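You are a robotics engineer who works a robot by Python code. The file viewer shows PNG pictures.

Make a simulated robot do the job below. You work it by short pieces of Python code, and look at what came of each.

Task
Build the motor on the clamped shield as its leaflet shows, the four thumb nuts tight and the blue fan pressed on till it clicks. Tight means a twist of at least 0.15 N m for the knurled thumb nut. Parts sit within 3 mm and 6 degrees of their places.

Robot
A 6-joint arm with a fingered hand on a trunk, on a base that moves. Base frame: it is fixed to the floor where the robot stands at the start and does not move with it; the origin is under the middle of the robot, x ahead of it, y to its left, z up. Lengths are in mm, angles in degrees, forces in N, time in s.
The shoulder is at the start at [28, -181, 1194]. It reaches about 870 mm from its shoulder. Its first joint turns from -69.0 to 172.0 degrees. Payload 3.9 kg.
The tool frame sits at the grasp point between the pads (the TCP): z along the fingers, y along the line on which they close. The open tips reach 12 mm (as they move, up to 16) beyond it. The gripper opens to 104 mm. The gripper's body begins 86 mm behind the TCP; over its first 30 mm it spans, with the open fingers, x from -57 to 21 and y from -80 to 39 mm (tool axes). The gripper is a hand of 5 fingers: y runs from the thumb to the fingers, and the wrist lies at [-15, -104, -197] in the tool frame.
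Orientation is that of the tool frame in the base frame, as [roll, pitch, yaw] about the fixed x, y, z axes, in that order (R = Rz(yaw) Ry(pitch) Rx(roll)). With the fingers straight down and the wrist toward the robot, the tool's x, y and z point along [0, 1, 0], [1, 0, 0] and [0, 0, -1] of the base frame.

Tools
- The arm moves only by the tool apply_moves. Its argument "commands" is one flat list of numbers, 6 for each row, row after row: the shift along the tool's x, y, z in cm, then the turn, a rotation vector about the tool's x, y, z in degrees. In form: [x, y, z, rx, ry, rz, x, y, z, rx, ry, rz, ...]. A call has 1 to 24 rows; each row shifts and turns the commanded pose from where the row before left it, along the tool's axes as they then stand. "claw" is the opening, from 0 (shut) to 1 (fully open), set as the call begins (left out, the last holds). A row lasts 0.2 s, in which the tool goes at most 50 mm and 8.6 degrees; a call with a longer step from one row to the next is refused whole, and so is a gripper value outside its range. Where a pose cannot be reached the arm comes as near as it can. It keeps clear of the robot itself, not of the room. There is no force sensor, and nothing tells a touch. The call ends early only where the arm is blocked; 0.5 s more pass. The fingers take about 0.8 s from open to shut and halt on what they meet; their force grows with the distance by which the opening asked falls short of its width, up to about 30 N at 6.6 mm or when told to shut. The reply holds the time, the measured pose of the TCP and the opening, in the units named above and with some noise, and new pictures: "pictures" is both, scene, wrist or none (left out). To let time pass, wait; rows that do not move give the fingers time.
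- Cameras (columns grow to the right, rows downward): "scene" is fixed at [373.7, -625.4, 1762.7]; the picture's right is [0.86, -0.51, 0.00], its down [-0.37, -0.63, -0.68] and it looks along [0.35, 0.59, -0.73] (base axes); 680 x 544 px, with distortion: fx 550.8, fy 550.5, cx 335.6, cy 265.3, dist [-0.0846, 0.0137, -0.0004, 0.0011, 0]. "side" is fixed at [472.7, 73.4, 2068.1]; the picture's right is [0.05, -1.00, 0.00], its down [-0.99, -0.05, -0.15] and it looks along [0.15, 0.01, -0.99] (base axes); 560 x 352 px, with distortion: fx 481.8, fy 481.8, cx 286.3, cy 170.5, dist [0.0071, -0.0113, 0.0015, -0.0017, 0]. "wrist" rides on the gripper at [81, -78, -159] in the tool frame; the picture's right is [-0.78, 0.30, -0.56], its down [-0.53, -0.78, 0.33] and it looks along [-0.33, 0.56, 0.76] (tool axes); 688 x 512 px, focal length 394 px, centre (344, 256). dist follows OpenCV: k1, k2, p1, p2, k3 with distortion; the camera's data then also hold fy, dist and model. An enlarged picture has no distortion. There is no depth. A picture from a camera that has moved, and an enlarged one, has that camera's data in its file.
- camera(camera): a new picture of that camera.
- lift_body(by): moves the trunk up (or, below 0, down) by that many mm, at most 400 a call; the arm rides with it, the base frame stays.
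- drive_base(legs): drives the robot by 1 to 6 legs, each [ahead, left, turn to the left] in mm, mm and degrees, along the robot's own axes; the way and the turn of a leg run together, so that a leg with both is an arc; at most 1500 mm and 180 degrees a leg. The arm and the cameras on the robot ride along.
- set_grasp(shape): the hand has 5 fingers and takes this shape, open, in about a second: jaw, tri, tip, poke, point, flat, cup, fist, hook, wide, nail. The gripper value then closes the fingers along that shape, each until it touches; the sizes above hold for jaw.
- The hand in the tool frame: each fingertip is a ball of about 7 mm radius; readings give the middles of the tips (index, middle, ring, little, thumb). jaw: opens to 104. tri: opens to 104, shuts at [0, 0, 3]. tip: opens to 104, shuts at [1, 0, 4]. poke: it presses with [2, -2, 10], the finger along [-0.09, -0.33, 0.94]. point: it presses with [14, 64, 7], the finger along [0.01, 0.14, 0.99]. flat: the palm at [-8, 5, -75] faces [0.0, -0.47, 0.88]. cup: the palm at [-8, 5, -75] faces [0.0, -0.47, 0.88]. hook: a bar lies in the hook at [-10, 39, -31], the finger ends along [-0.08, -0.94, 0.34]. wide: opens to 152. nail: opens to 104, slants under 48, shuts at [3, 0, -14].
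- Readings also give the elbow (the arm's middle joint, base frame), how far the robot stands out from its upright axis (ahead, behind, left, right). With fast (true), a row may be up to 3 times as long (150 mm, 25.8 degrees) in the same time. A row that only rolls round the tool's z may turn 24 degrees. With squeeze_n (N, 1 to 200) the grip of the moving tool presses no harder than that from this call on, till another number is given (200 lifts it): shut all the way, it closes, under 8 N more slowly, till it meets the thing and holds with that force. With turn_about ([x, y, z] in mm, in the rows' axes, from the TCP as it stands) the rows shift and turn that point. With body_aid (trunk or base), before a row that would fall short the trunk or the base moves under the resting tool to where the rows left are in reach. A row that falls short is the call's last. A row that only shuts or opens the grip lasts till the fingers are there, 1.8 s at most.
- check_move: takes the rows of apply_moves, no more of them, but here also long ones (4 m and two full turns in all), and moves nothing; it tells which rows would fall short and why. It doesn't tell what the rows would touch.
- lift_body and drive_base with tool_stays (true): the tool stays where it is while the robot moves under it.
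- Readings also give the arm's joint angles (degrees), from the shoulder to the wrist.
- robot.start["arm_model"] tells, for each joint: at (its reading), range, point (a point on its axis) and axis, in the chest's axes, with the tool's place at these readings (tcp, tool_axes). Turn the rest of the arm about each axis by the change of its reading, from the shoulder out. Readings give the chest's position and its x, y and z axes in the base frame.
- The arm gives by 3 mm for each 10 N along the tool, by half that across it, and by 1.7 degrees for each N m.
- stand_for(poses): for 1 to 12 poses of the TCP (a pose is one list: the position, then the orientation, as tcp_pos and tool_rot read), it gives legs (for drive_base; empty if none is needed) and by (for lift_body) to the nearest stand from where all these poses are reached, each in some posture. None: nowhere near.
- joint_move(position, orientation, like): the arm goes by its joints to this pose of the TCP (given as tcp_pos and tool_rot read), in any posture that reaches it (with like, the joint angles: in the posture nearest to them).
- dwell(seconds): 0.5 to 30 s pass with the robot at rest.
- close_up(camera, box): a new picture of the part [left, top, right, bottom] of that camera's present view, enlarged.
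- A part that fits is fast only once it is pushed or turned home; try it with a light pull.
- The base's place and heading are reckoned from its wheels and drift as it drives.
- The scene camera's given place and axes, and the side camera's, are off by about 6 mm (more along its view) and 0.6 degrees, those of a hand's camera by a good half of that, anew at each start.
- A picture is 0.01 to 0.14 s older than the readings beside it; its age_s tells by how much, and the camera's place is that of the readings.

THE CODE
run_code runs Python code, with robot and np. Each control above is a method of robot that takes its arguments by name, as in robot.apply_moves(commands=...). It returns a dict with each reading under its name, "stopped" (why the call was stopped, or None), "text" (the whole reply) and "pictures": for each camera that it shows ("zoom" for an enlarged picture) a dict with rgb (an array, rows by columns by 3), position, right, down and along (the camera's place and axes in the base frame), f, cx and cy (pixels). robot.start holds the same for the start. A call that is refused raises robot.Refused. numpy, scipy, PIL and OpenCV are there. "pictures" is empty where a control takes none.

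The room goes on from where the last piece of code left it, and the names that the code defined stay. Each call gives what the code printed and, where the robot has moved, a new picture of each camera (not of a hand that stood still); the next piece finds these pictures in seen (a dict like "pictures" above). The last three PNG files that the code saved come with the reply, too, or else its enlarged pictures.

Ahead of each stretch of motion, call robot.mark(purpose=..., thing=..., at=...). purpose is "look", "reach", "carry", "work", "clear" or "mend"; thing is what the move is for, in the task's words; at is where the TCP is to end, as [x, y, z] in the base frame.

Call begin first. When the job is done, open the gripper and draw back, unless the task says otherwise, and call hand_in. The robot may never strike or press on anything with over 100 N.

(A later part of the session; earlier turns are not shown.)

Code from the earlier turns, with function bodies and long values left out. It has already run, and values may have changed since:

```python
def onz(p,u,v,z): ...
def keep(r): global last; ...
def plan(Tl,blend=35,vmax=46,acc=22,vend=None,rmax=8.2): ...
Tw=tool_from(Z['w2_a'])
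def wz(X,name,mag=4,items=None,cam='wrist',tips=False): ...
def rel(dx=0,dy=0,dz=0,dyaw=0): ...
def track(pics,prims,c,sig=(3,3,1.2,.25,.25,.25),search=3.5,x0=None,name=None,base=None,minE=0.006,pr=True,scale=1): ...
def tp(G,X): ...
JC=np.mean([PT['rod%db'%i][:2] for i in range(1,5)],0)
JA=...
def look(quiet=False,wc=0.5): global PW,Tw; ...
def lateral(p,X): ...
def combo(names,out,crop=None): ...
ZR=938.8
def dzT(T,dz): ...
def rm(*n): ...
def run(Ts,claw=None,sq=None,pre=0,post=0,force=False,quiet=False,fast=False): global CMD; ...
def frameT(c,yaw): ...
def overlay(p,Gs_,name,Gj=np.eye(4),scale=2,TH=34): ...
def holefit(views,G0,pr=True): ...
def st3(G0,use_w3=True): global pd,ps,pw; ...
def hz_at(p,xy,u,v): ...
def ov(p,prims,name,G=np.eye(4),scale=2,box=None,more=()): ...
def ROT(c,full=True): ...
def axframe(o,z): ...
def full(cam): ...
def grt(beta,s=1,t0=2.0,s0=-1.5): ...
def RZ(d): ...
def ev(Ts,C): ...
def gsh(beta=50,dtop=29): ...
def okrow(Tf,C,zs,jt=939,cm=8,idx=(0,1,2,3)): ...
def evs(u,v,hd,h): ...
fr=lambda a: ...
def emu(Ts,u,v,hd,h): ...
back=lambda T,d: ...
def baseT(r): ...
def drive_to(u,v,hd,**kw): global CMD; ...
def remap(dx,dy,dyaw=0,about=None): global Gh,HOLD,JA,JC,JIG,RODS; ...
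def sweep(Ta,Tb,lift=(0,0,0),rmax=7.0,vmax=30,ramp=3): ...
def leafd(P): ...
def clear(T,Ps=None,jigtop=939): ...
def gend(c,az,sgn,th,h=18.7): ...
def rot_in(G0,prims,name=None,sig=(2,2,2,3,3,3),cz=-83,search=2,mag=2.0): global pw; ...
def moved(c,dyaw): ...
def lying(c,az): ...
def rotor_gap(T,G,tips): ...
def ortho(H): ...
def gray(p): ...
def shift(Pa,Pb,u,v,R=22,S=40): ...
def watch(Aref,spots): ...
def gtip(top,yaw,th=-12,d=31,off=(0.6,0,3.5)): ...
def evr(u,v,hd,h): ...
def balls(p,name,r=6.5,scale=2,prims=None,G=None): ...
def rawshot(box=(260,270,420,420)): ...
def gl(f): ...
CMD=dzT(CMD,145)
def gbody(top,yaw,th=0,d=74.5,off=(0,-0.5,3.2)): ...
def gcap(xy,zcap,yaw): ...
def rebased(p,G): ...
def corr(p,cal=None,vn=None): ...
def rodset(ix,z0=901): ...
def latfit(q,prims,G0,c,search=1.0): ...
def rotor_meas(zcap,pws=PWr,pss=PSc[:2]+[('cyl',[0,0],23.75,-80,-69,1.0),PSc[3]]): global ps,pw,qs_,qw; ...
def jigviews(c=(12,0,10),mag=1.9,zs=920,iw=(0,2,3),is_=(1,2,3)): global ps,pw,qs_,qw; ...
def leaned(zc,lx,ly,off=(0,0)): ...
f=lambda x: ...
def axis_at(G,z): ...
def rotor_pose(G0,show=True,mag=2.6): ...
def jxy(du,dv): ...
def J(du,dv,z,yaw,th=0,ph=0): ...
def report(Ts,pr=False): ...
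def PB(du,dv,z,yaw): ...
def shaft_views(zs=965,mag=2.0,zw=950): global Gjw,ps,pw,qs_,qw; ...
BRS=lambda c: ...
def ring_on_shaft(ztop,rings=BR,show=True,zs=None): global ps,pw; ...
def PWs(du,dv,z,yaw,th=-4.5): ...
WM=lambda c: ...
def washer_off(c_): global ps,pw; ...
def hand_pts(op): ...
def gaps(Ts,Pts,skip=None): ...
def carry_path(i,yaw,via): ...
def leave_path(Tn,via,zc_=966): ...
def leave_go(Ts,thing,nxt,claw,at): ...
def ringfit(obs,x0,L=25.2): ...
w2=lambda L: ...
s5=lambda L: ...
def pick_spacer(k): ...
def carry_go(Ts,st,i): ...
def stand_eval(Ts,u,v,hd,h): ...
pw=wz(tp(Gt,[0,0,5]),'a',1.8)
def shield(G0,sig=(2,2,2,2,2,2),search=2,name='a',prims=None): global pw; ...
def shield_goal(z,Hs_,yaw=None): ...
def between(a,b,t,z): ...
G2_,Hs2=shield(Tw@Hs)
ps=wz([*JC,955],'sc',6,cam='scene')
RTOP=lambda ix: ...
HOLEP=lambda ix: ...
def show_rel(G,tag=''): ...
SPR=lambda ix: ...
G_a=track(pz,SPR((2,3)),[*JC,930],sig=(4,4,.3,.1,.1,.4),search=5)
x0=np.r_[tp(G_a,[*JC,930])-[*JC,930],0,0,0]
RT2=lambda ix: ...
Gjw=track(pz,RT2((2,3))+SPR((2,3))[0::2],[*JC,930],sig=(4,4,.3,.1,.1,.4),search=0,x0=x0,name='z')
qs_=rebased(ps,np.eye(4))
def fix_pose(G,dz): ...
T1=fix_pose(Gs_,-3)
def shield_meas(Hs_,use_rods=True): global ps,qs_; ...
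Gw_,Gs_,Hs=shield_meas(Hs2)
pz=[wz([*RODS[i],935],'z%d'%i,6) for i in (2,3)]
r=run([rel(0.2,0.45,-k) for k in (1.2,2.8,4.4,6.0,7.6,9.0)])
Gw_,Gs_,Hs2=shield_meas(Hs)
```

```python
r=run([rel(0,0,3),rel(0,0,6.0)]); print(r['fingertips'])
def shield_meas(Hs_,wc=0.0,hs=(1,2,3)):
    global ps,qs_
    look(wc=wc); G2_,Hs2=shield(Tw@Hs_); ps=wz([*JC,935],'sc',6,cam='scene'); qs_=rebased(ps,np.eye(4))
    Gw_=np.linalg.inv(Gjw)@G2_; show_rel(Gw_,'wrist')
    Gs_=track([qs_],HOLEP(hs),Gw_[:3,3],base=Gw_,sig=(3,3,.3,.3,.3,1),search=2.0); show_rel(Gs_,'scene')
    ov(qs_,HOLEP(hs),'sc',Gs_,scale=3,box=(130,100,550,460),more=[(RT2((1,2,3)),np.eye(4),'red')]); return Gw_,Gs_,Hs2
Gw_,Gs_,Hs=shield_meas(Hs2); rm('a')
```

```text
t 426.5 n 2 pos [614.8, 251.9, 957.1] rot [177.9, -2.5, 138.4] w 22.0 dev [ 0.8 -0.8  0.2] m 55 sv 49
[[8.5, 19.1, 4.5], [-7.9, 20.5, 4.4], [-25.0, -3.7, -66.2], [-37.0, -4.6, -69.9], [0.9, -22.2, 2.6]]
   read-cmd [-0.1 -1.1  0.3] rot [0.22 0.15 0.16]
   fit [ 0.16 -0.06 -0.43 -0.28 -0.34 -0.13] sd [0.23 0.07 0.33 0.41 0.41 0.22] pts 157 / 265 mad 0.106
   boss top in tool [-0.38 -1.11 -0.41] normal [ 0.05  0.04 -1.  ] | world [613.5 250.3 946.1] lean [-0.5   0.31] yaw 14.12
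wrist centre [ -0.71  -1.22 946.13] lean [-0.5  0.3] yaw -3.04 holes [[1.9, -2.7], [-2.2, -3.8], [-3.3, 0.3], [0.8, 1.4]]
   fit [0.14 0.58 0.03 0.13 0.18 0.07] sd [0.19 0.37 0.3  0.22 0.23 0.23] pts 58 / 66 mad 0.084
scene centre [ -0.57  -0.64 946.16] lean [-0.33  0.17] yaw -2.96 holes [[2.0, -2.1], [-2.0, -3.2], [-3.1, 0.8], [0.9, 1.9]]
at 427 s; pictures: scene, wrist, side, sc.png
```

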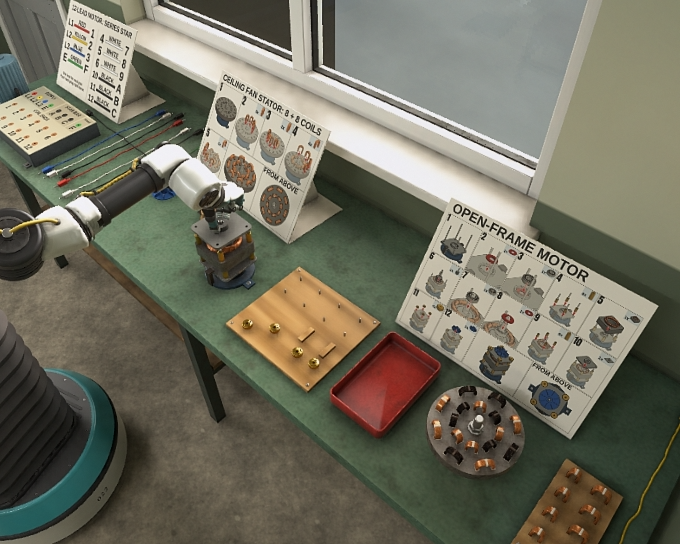

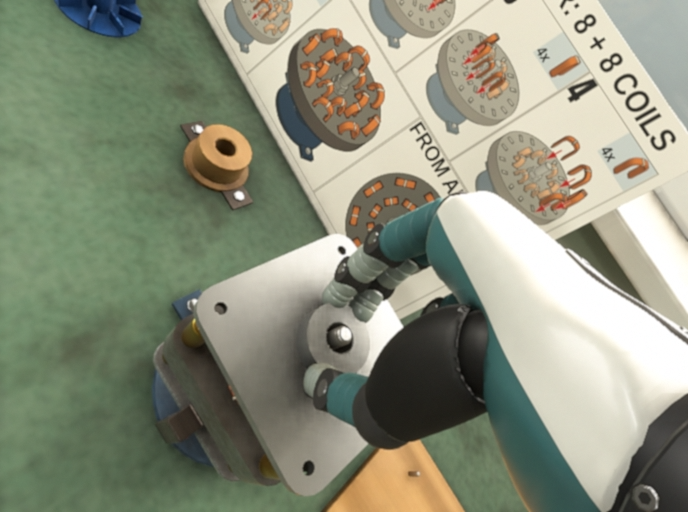

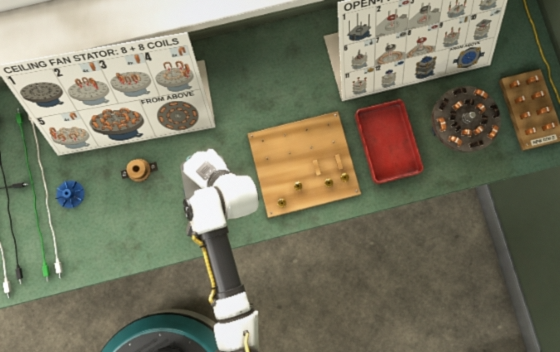

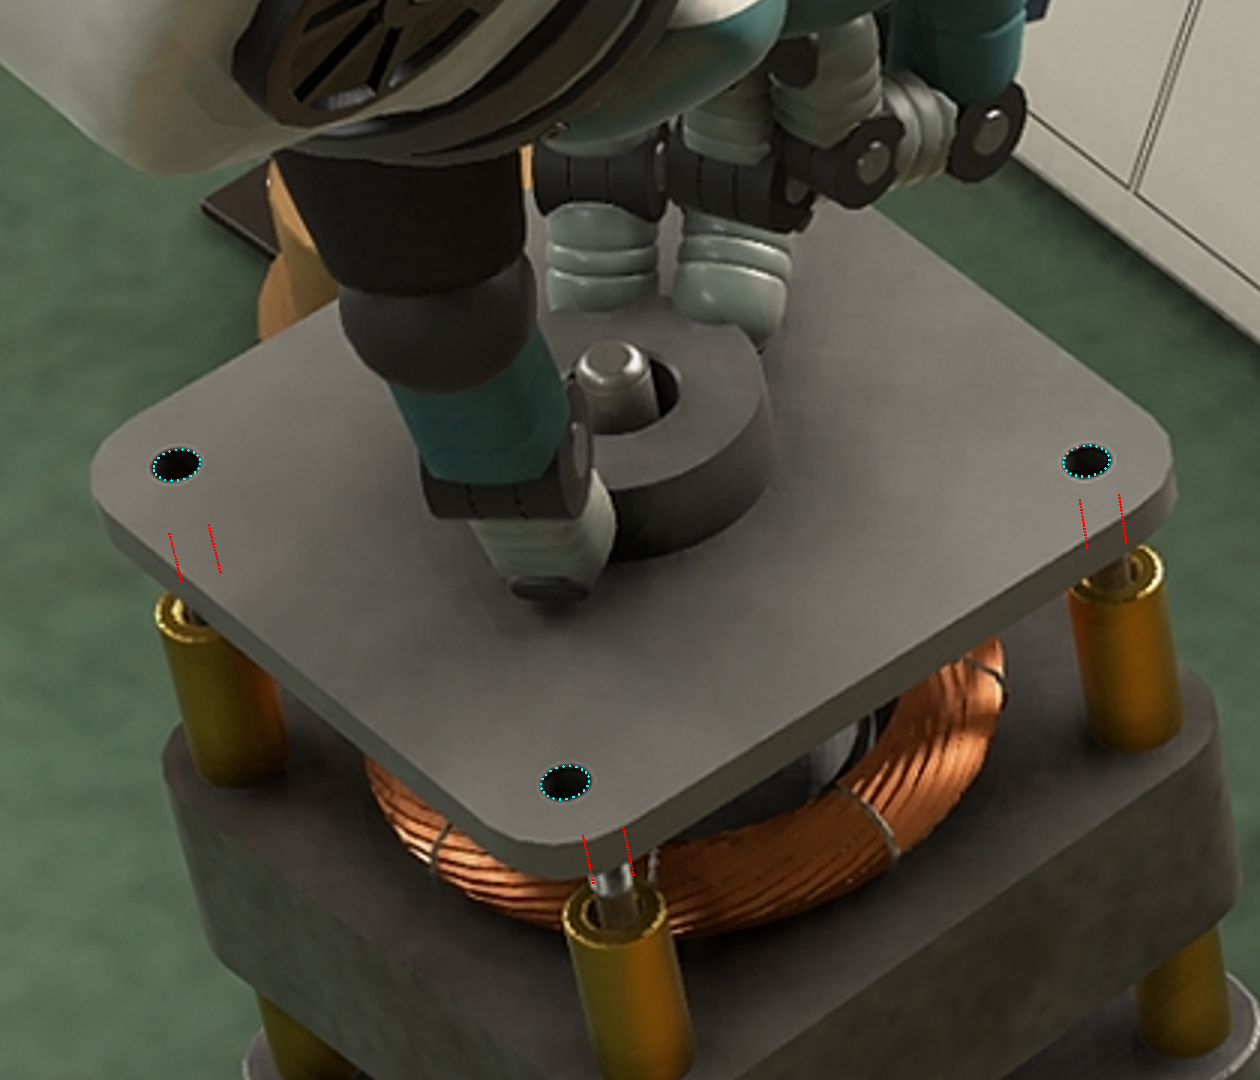

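```python
Gm=Gs_.copy(); Gm[:2,3]=(Gs_[:2,3]*2+Gw_[:2,3])/3
T1=fix_pose(Gm,0); Ts=sweep(CMD,T1,rmax=1.1,ramp=1); Ts=[dzT(T_,dz) for T_,dz in zip(Ts,np.linspace(0.4,-0.5,len(Ts)))]+[dzT(T1,-1.4),dzT(T1,-2.2)]
r=run(Ts); print(r['fingertips'])
Gw_,Gs_,Hs=shield_meas(Hs); rm('a')
```

```text
t 427.9 n 6 pos [613.4, 253.7, 954.8] rot [178.0, -2.6, 141.0] w 22.0 dev [-1.1  0.2  0.1] m 52 sv 48
[[10.3, 18.1, 4.4], [-10.5, 20.4, 3.1], [-25.0, -3.7, -66.2], [-37.0, -4.6, -69.9], [-0.8, -22.4, 3.1]]
   read-cmd [-0.8 -0.5 -0.1] rot [ 0.07  0.05 -0.15]
   fit [ 0.59 -0.32 -0.1  -0.03 -0.18  1.02] sd [0.23 0.08 0.34 0.46 0.42 0.24] pts 142 / 265 mad 0.132
   boss top in tool [-1.03 -0.99 -0.33] normal [ 0.06  0.03 -1.  ] | world [614.  251.5 943.4] lean [-0.47  0.3 ] yaw 17.79
wrist centre [ -0.18  -0.03 943.39] lean [-0.47  0.28] yaw 0.64 holes [[-0.7, 0.2], [0.2, 0.5], [0.4, -0.4], [-0.4, -0.6]]
   fit [0.4  1.05 0.04 0.18 0.16 0.05] sd [0.19 0.37 0.3  0.23 0.23 0.23] pts 55 / 66 mad 0.098
scene centre [  0.22   1.01 943.43] lean [-0.31  0.1 ] yaw 0.68 holes [[-0.3, 1.3], [0.6, 1.6], [0.8, 0.7], [-0.1, 0.4]]
at 428 s; pictures: scene, wrist, side, sc.png
```

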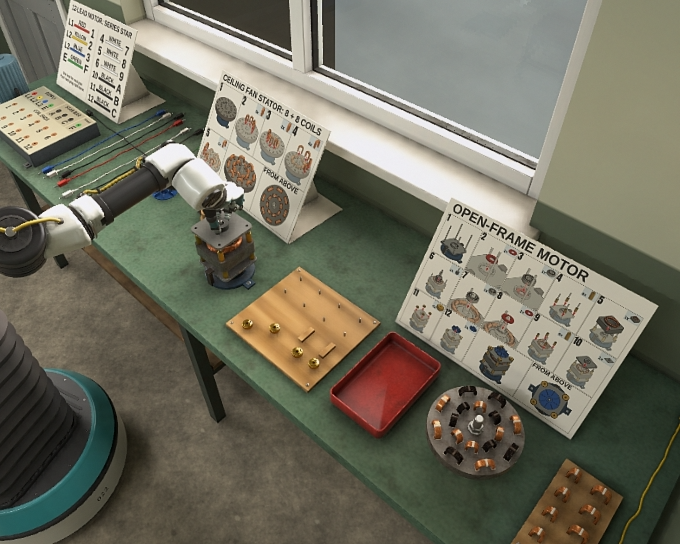

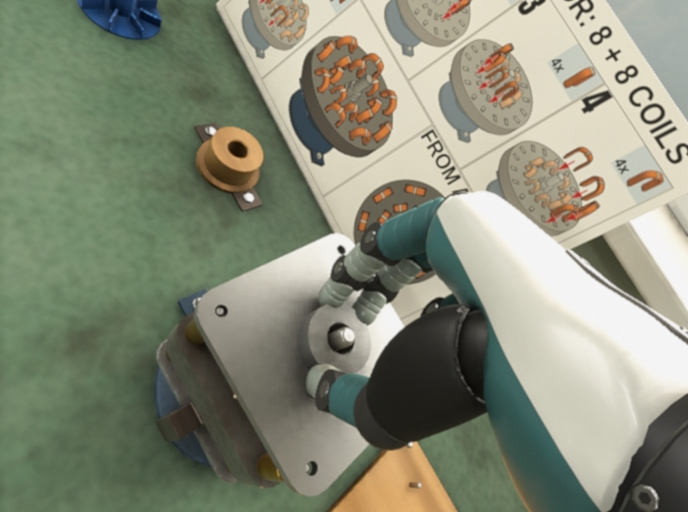

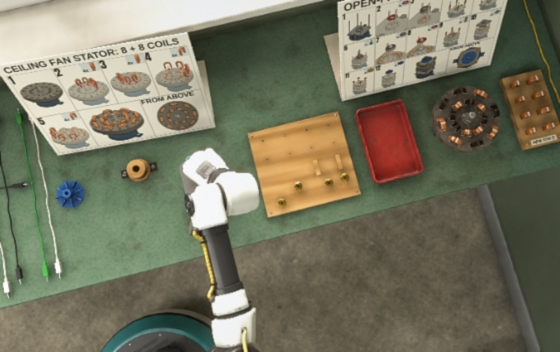

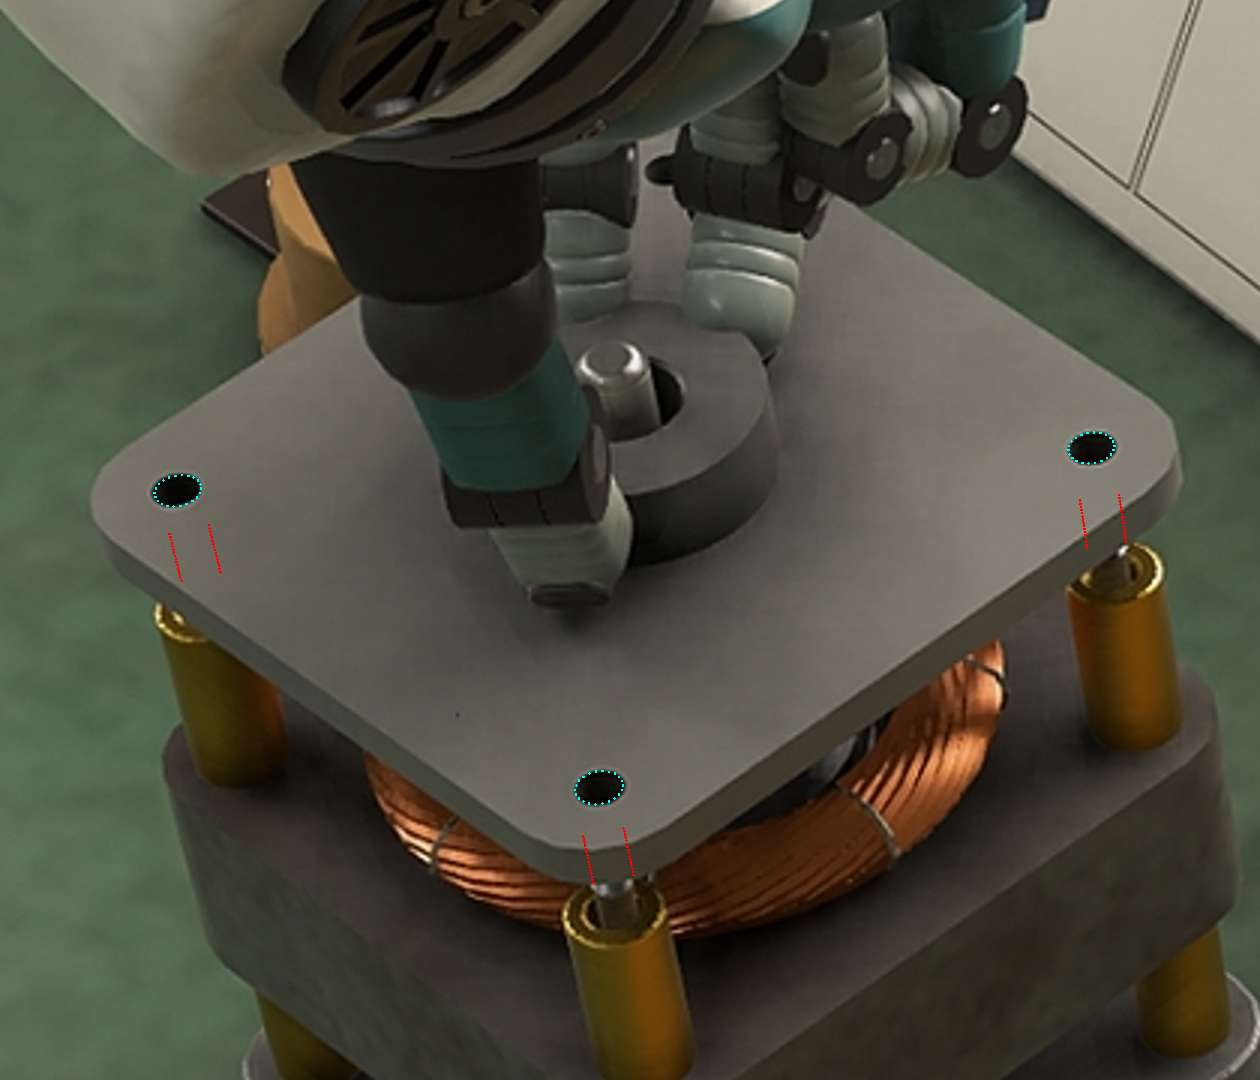

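```python
r=run([rel(0,-0.1,-1.5,-0.3),rel(0,-0.2,-3.2,-0.5),rel(0,-0.2,-5,-0.5)])
if r['tcp_pos'][2]-CMD[2,3]<2:
    r=run([rel(0,0,-2),rel(0,0,-4),rel(0,0,-6)])
if r['tcp_pos'][2]-CMD[2,3]<2:
    r=run([rel(0,0,-1.8),rel(0,0,-3.4),rel(0,0,-4.6)])
print(r['fingertips'])
Gw_,Gs_,Hs=shield_meas(Hs)
```

```text
t 428.9 n 3 pos [614.1, 252.4, 950.2] rot [177.9, -2.8, 140.8] w 21.8 dev [-0.4 -0.9  0.5] m 52 sv 48
t 429.8 n 3 pos [613.8, 253.8, 944.5] rot [177.9, -2.8, 141.1] w 21.8 dev [-0.7  0.5  0.8] m 52 sv 48
t 430.4 n 3 pos [614.4, 253.1, 943.9] rot [177.9, -2.7, 141.1] w 22.4 dev [-0.1 -0.2  4.8] m 52 sv 48
[[8.0, 19.5, 4.0], [-10.5, 20.4, 3.1], [-25.0, -3.7, -66.2], [-37.0, -4.6, -69.9], [-0.8, -22.4, 3.1]]
   read-cmd [-1.1  0.4  5.5] rot [0.21 0.03 0.43]
   fit [ 0.51 -0.42  0.58 -0.49  0.15  0.13] sd [0.28 0.09 0.4  0.42 0.45 0.21] pts 135 / 265 mad 0.127
   boss top in tool [-1.65 -0.92 -0.94] normal [ 0.06  0.04 -1.  ] | world [614.2 251.7 933.9] lean [-0.34  0.64] yaw 18.0
wrist centre [ -0.01   0.17 933.94] lean [-0.34  0.63] yaw 0.85 holes [[-0.7, 0.5], [0.4, 0.9], [0.8, -0.3], [-0.4, -0.6]]
   fit [ 0.17 -0.67  0.    0.14  0.07 -0.44] sd [0.27 0.43 0.3  0.26 0.26 0.32] pts 18 / 66 mad 0.243
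scene centre [  0.17  -0.5  933.94] lean [-0.27  0.49] yaw 0.41 holes [[-0.2, -0.4], [0.4, -0.2], [0.5, -0.7], [0.0, -0.9]]
at 430 s; pictures: scene, wrist, side, a.png, sc.png
```

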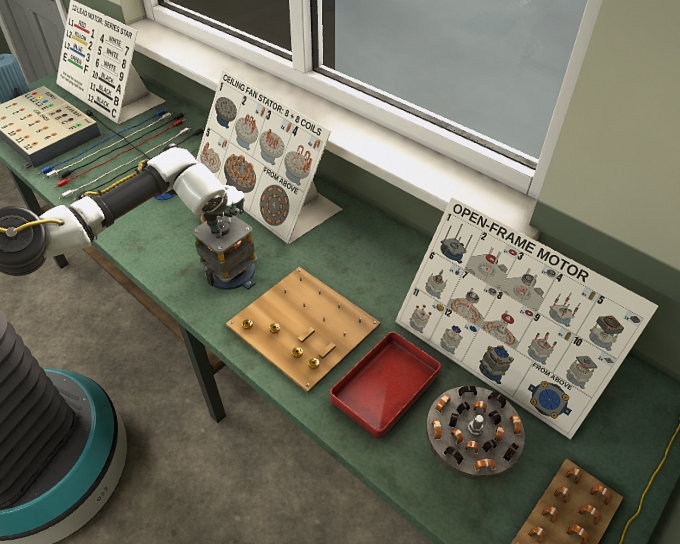

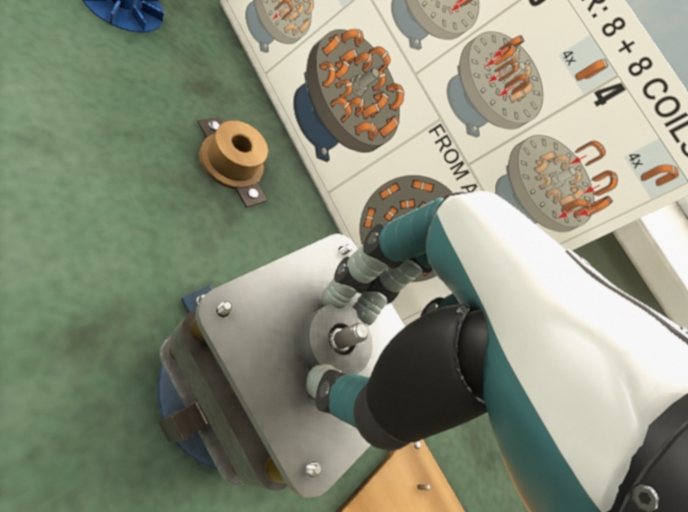

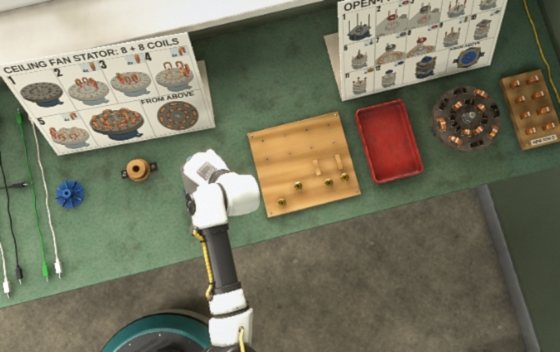

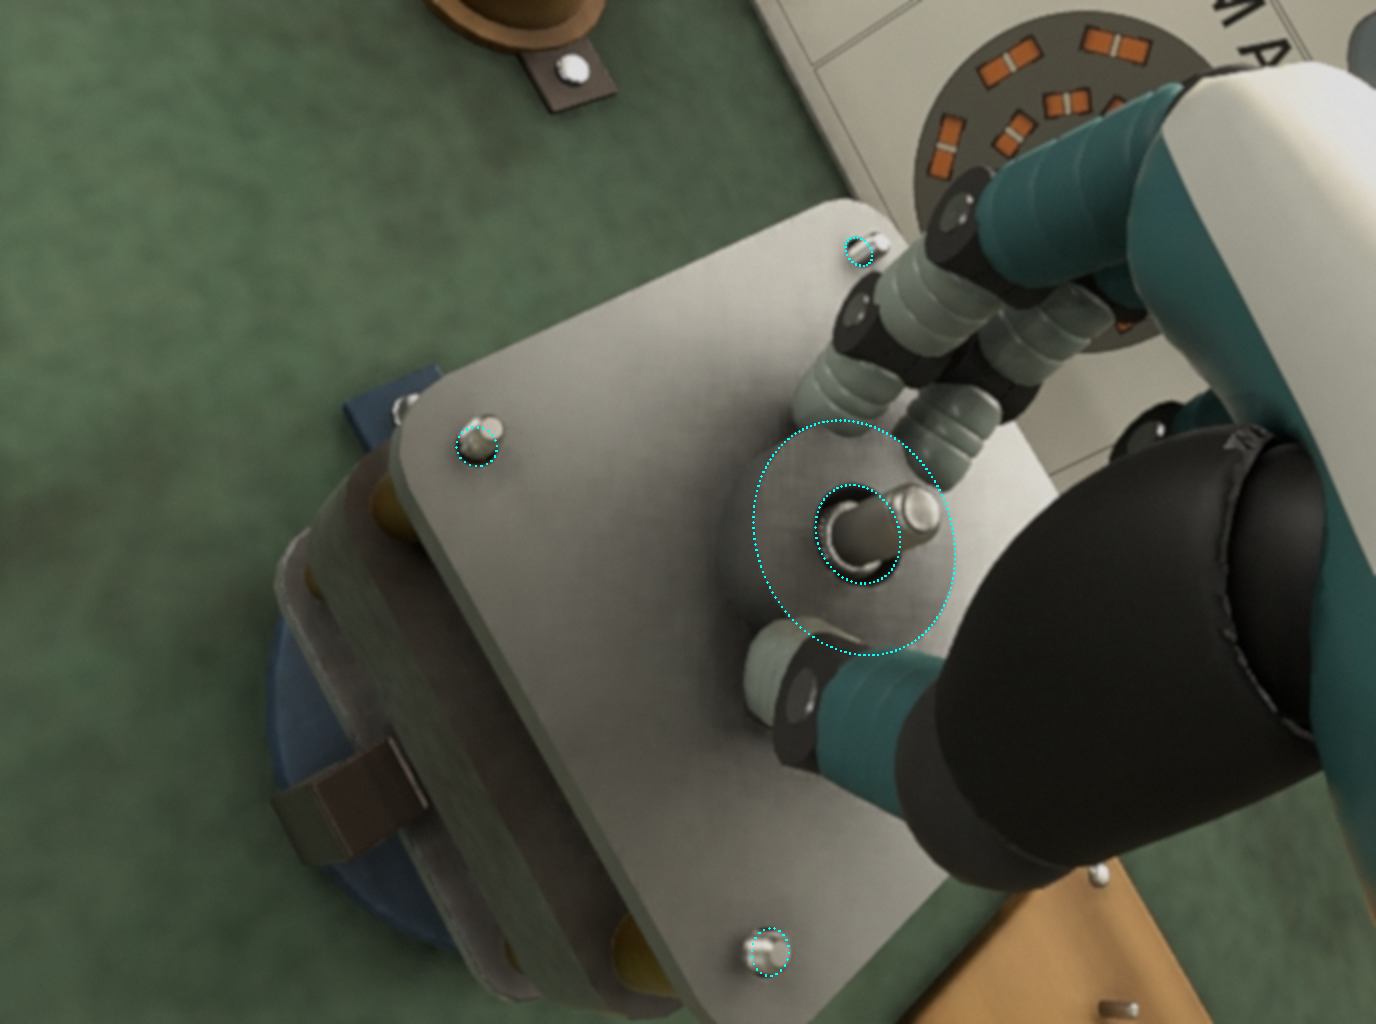

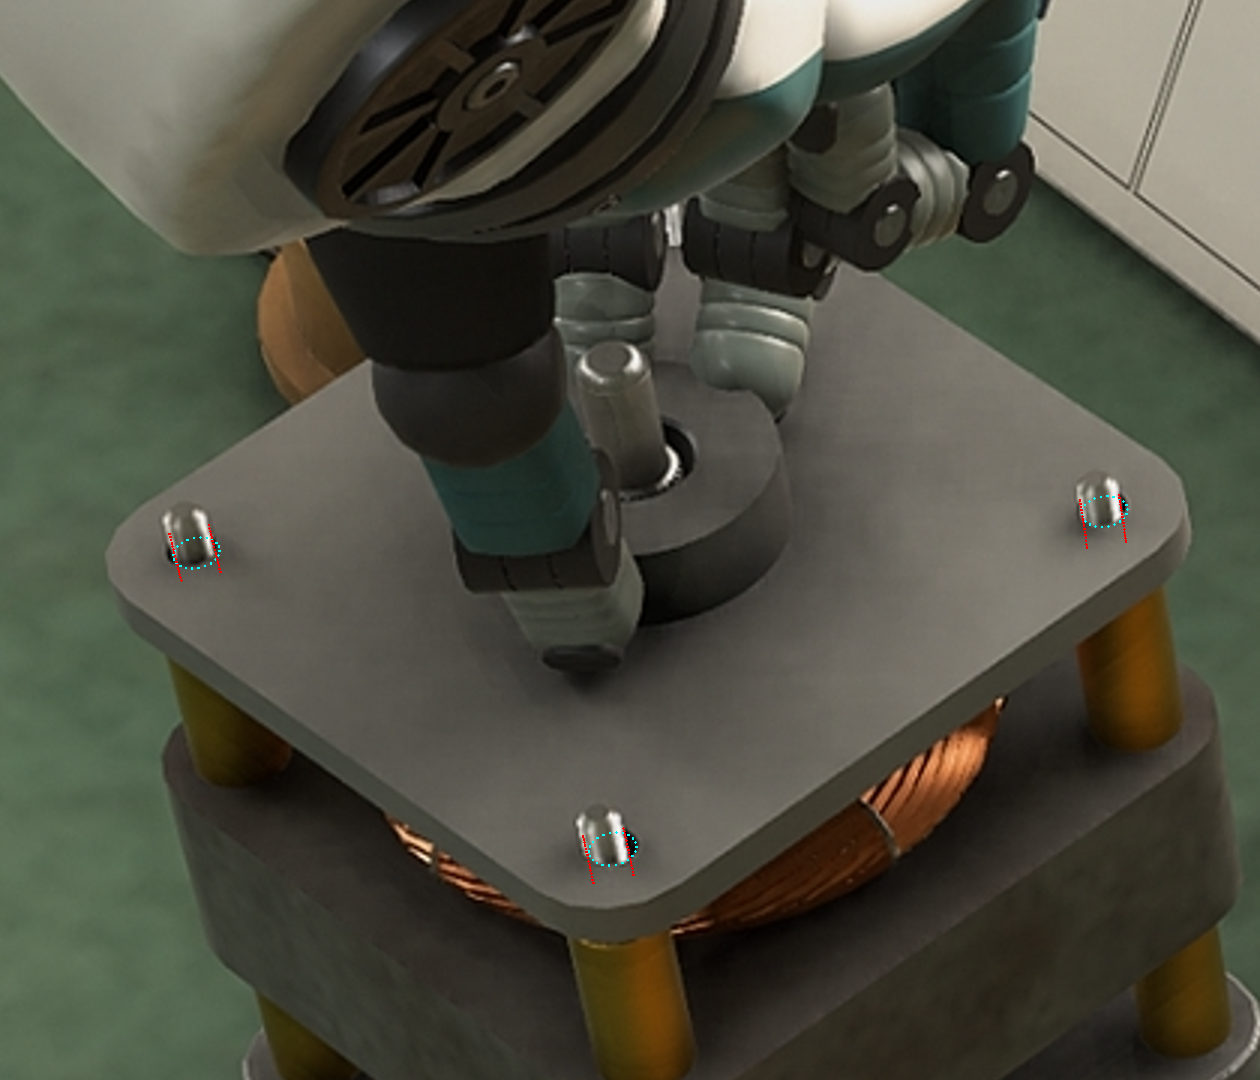

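```python
pw6=wz([*JC,950],'a',6); qw6=rebased(pw6,Gjw)
cB=tp(Gs_,[0,0,11.5]); A=[];b_=[]
for q,nm in ((qw6,'a'),(qs_,'sc')):
    HB=[('circ',cB,7.55)] if nm=='a' else [('circ',cB,7.55,(-60,60)),('circ',cB,17.95,(-100,60))]
    Gh_=track([q],HB,cB,sig=(2,2,.01,.1,.1,.01),search=1.5); S_=[('cyl',JC,4.35,949,960.5,0.7)]+([('arc',[*JC,944.7],5.8,'n')] if nm=='a' else [])
    Gt_=track([q],S_,[*JC,950],sig=(2,2,.01,.01,.01,.01),search=2.5); l=lateral(q,cB); A.append(l[:2]); b_.append((tp(Gt_,[*JC,950])-tp(Gh_,cB))@l)
    print(nm,'hole',(tp(Gh_,cB)-[*JC,0]).round(2),'shaft',(tp(Gt_,[*JC,950])-[*JC,0]).round(2))
    ov(q,S_,nm,Gt_,scale=2 if nm=='a' else 6,box=None if nm=='a' else (260,170,420,330),more=[(HB,Gh_,'yellow')])
print('shaft off the hole',np.linalg.solve(A,b_))
pl=wz([*JC,915],'x',6,cam='scene'); rm('x')
```

```text
fit [-0.61  0.63 -0.    0.    0.01  0.  ] sd [0.05 0.04 0.01 0.1  0.1  0.01] pts 34 / 59 mad 0.046
   fit [-1.79 -0.3   0.    0.   -0.   -0.  ] sd [0.08 0.04 0.01 0.01 0.01 0.01] pts 46 / 53 mad 0.08
a hole [ -0.5    0.23 945.44] shaft [ -1.79  -0.3  950.  ]
   fit [ 0.08  1.44  0.    0.   -0.    0.  ] sd [0.15 0.19 0.01 0.1  0.1  0.01] pts 47 / 81 mad 0.104
   fit [-1.25  0.36  0.   -0.   -0.   -0.  ] sd [0.58 1.92 0.01 0.01 0.01 0.01] pts 9 / 32 mad 0.255
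sc hole [  0.19   1.04 945.44] shaft [ -1.25   0.36 950.  ]
shaft off the hole [-1.4  -0.54]
at 430 s; pictures: a.png, sc.png
```

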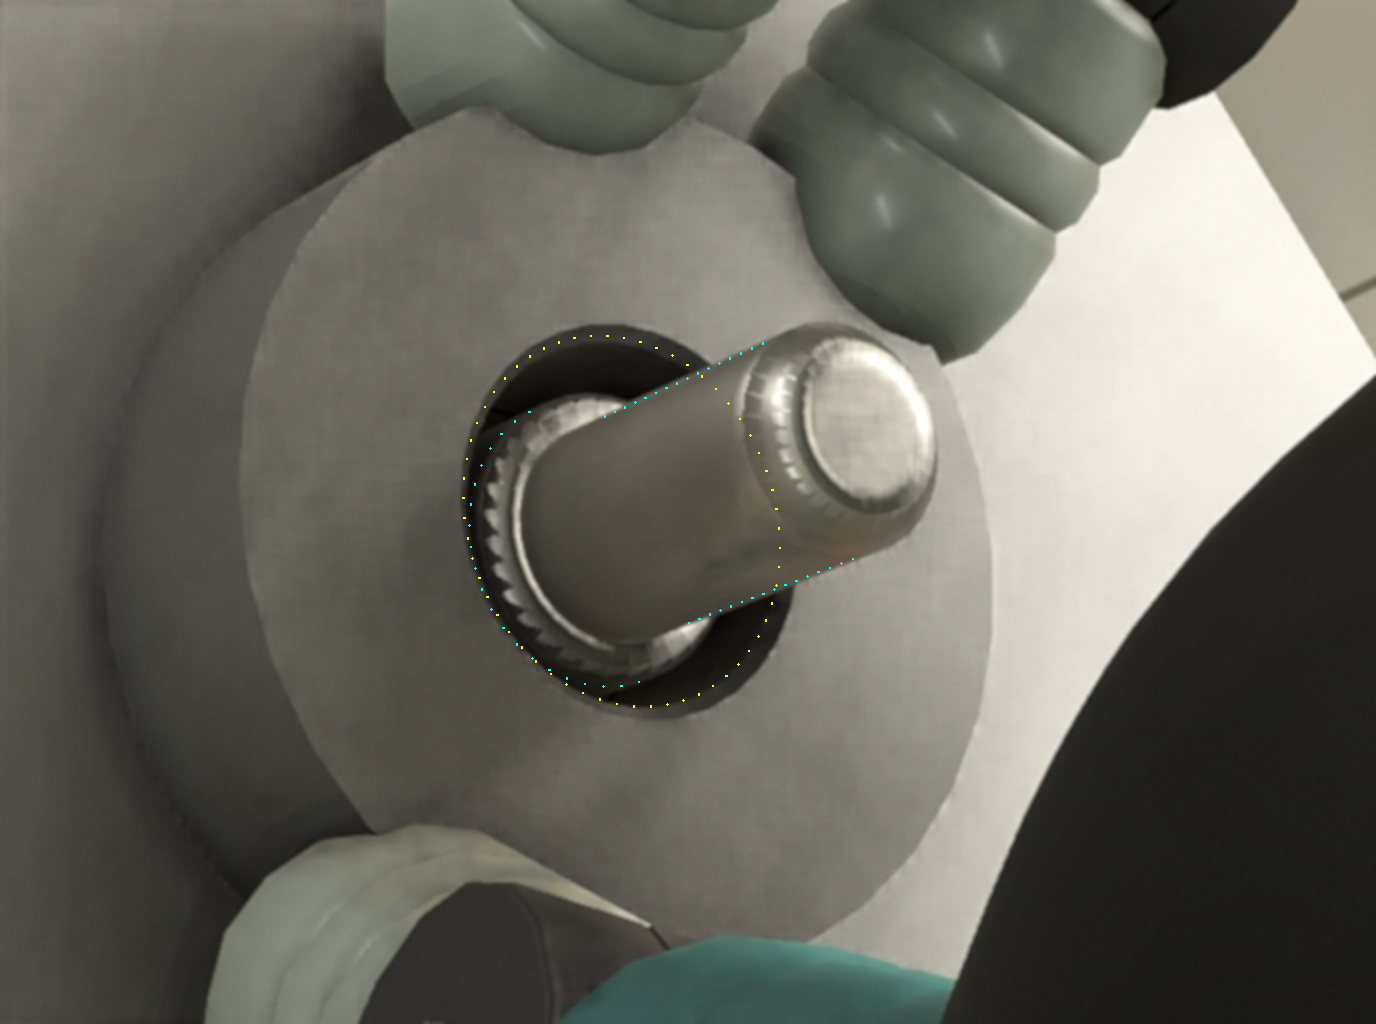

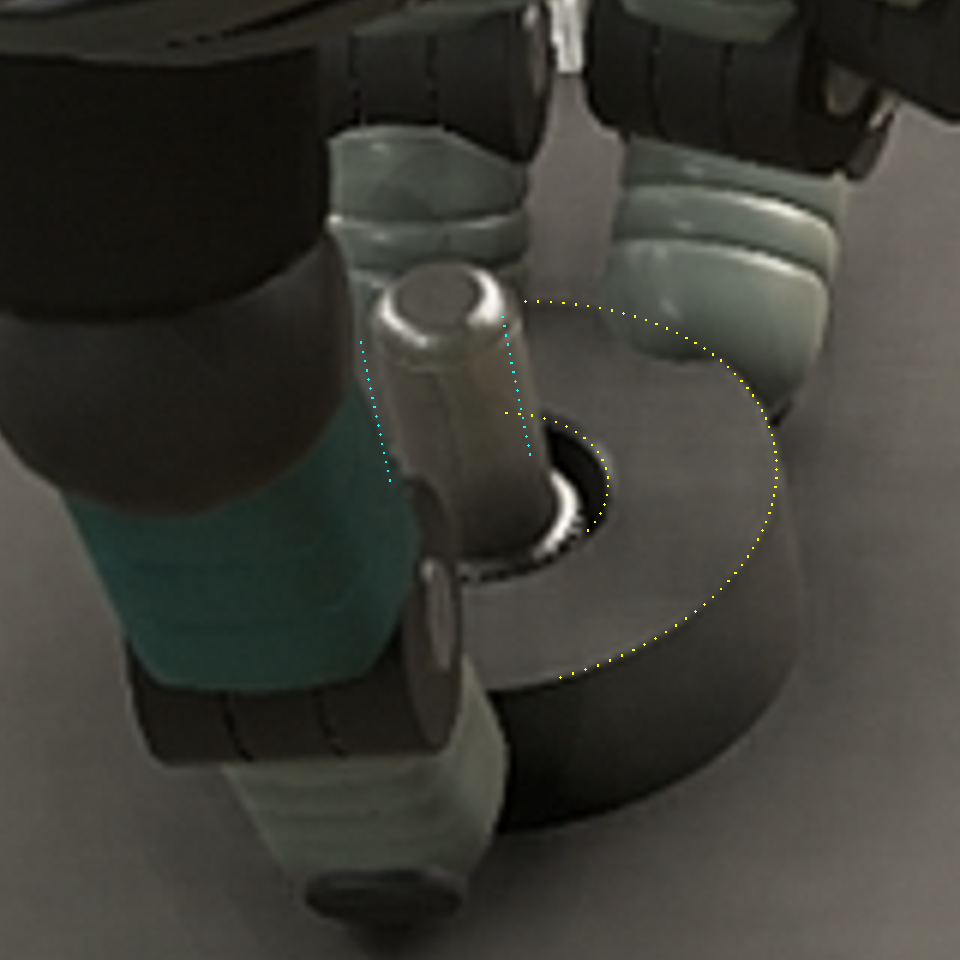

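```python
HB=[('circ',cB,7.9),('arc',cB,18.0,'n',60),('arc',cB,18.0,'f',35)]
Gh_=track([qw6],HB,cB,sig=(2,2,1.5,.3,.3,.01),search=1.0); hw=tp(Gh_,cB)
Gt_=track([qw6],[('cyl',JC,4.35,948,960.5,0.7)],[*JC,950],sig=(2,2,.01,.5,.5,.01),search=2); sw=tp(Gt_,[*JC,hw[2]]); lw=lateral(qw6,cB)
Gh2=track([qs_],[('circ',cB,17.95,(-100,60))],cB,sig=(2,2,.01,.1,.1,.01),search=1.5); hs_=tp(Gh2,cB); ls=lateral(qs_,cB)
top_s=onz(corr(qs_),260+438/6,170+302/6,963.6); e1=onz(corr(qs_),260+548/6,170+465/6,948); e0=onz(corr(qs_),260+523/6,170+340/6,959)
print('wrist: hole',(hw-[*JC,0]).round(2),'shaft sideways',((sw-hw)@lw).round(2),lw.round(2),'lean',np.degrees(Gt_[:3,2]@lw).round(2))
J3=np.array([*JC,0]); print('scene: hole',((hs_-J3)@ls).round(2),'shaft top',((top_s-J3)@ls).round(2),'edges',((e1-J3)@ls-4.35).round(2),((e0-J3)@ls-4.35).round(2))
ov(qw6,HB,'a',Gh_)
```

```text
fit [-0.17  0.62 -0.03  0.13  0.04  0.  ] sd [0.33 0.07 0.49 0.25 0.26 0.01] pts 94 / 136 mad 0.052
   fit [-2.96 -0.42 -0.    0.1  -0.02 -0.  ] sd [0.76 0.1  0.01 0.33 0.5  0.01] pts 33 / 34 mad 0.046
   fit [ 0.13  1.49  0.    0.   -0.    0.  ] sd [0.17 0.2  0.01 0.1  0.1  0.01] pts 45 / 62 mad 0.088
wrist: hole [ -0.06   0.22 945.41] shaft sideways 0.3 [ 0.11 -0.99  0.  ] lean 0.1
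scene: hole -0.06 shaft top -0.6 edges -0.37 -0.37
at 430 s; pictures: a.png
```

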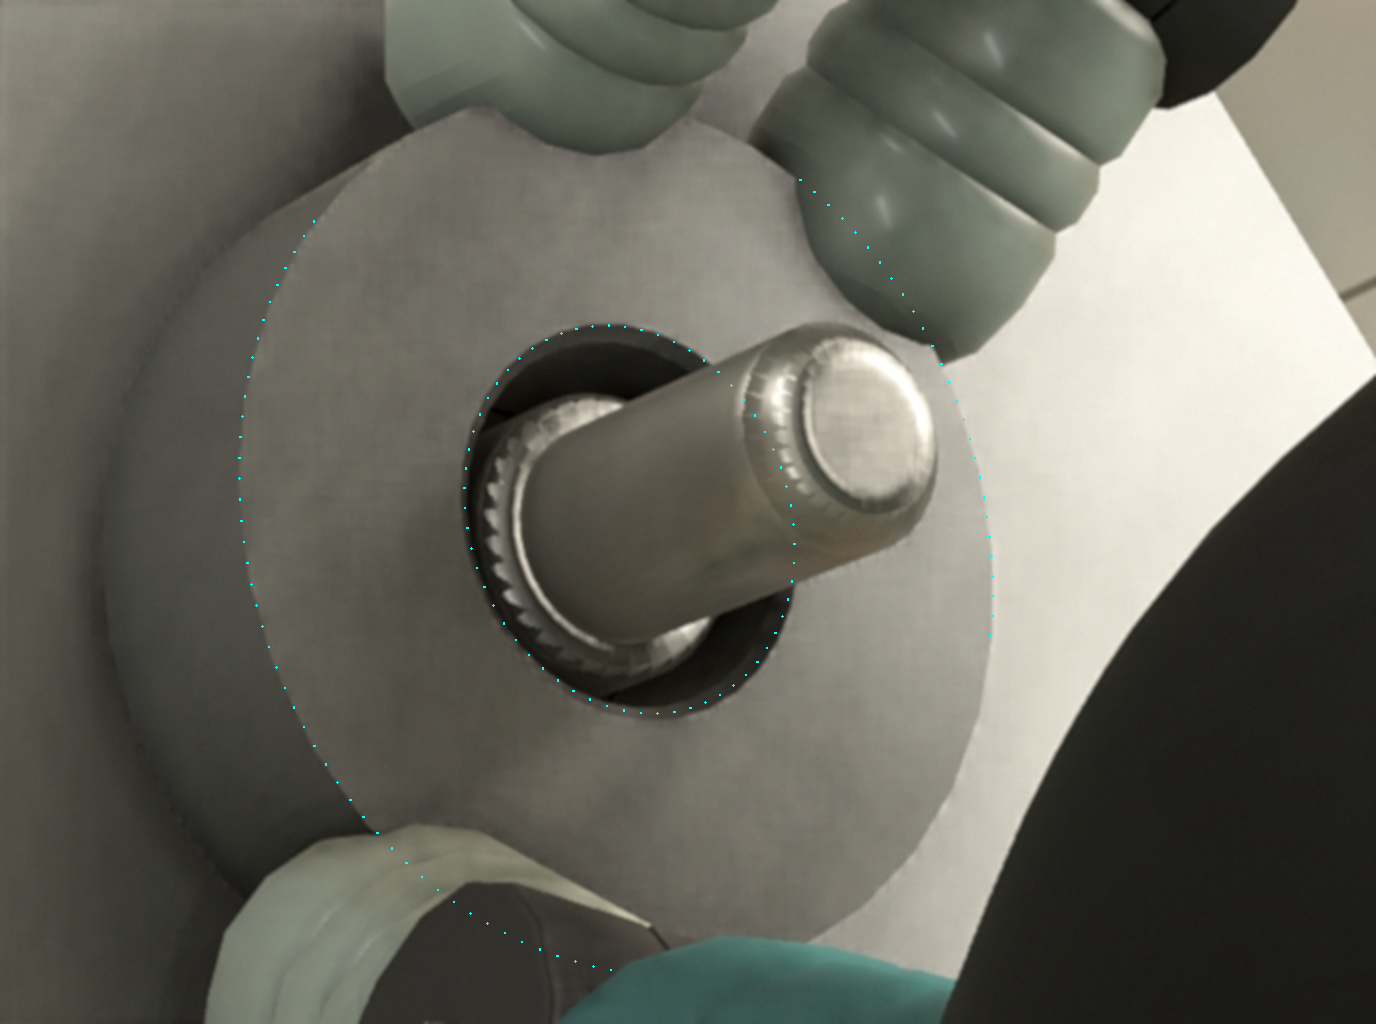

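```python
import inspect
print(CMD[:3,3], last['tcp_pos'], last['tool_rot'])
Gw,Gs,Hs=shield_meas(Hs)
p=wz([*JC,935],'sc2',4,cam='side')
```

```text
[614.54 253.31 939.13] [614.4, 253.1, 943.9] [177.9, -2.7, 141.1]
   read-cmd [-1.1  0.4  5.5] rot [0.21 0.03 0.43]
   fit [-0.02 -0.01  0.03 -0.01 -0.03  0.02] sd [0.28 0.09 0.39 0.42 0.45 0.21] pts 133 / 265 mad 0.126
   boss top in tool [-1.64 -0.94 -0.97] normal [ 0.06  0.04 -1.  ] | world [614.2 251.7 934. ] lean [-0.37  0.66] yaw 18.03
wrist centre [ -0.02   0.16 933.97] lean [-0.37  0.64] yaw 0.87 holes [[-0.7, 0.5], [0.4, 0.9], [0.8, -0.3], [-0.4, -0.7]]
   fit [ 0.12 -0.63  0.    0.14  0.07 -0.5 ] sd [0.28 0.43 0.3  0.26 0.26 0.33] pts 17 / 66 mad 0.264
scene centre [  0.1   -0.47 933.97] lean [-0.3  0.5] yaw 0.37 holes [[-0.2, -0.3], [0.3, -0.2], [0.5, -0.7], [-0.0, -0.8]]
at 430 s; pictures: a.png, sc.png, sc2.png
```

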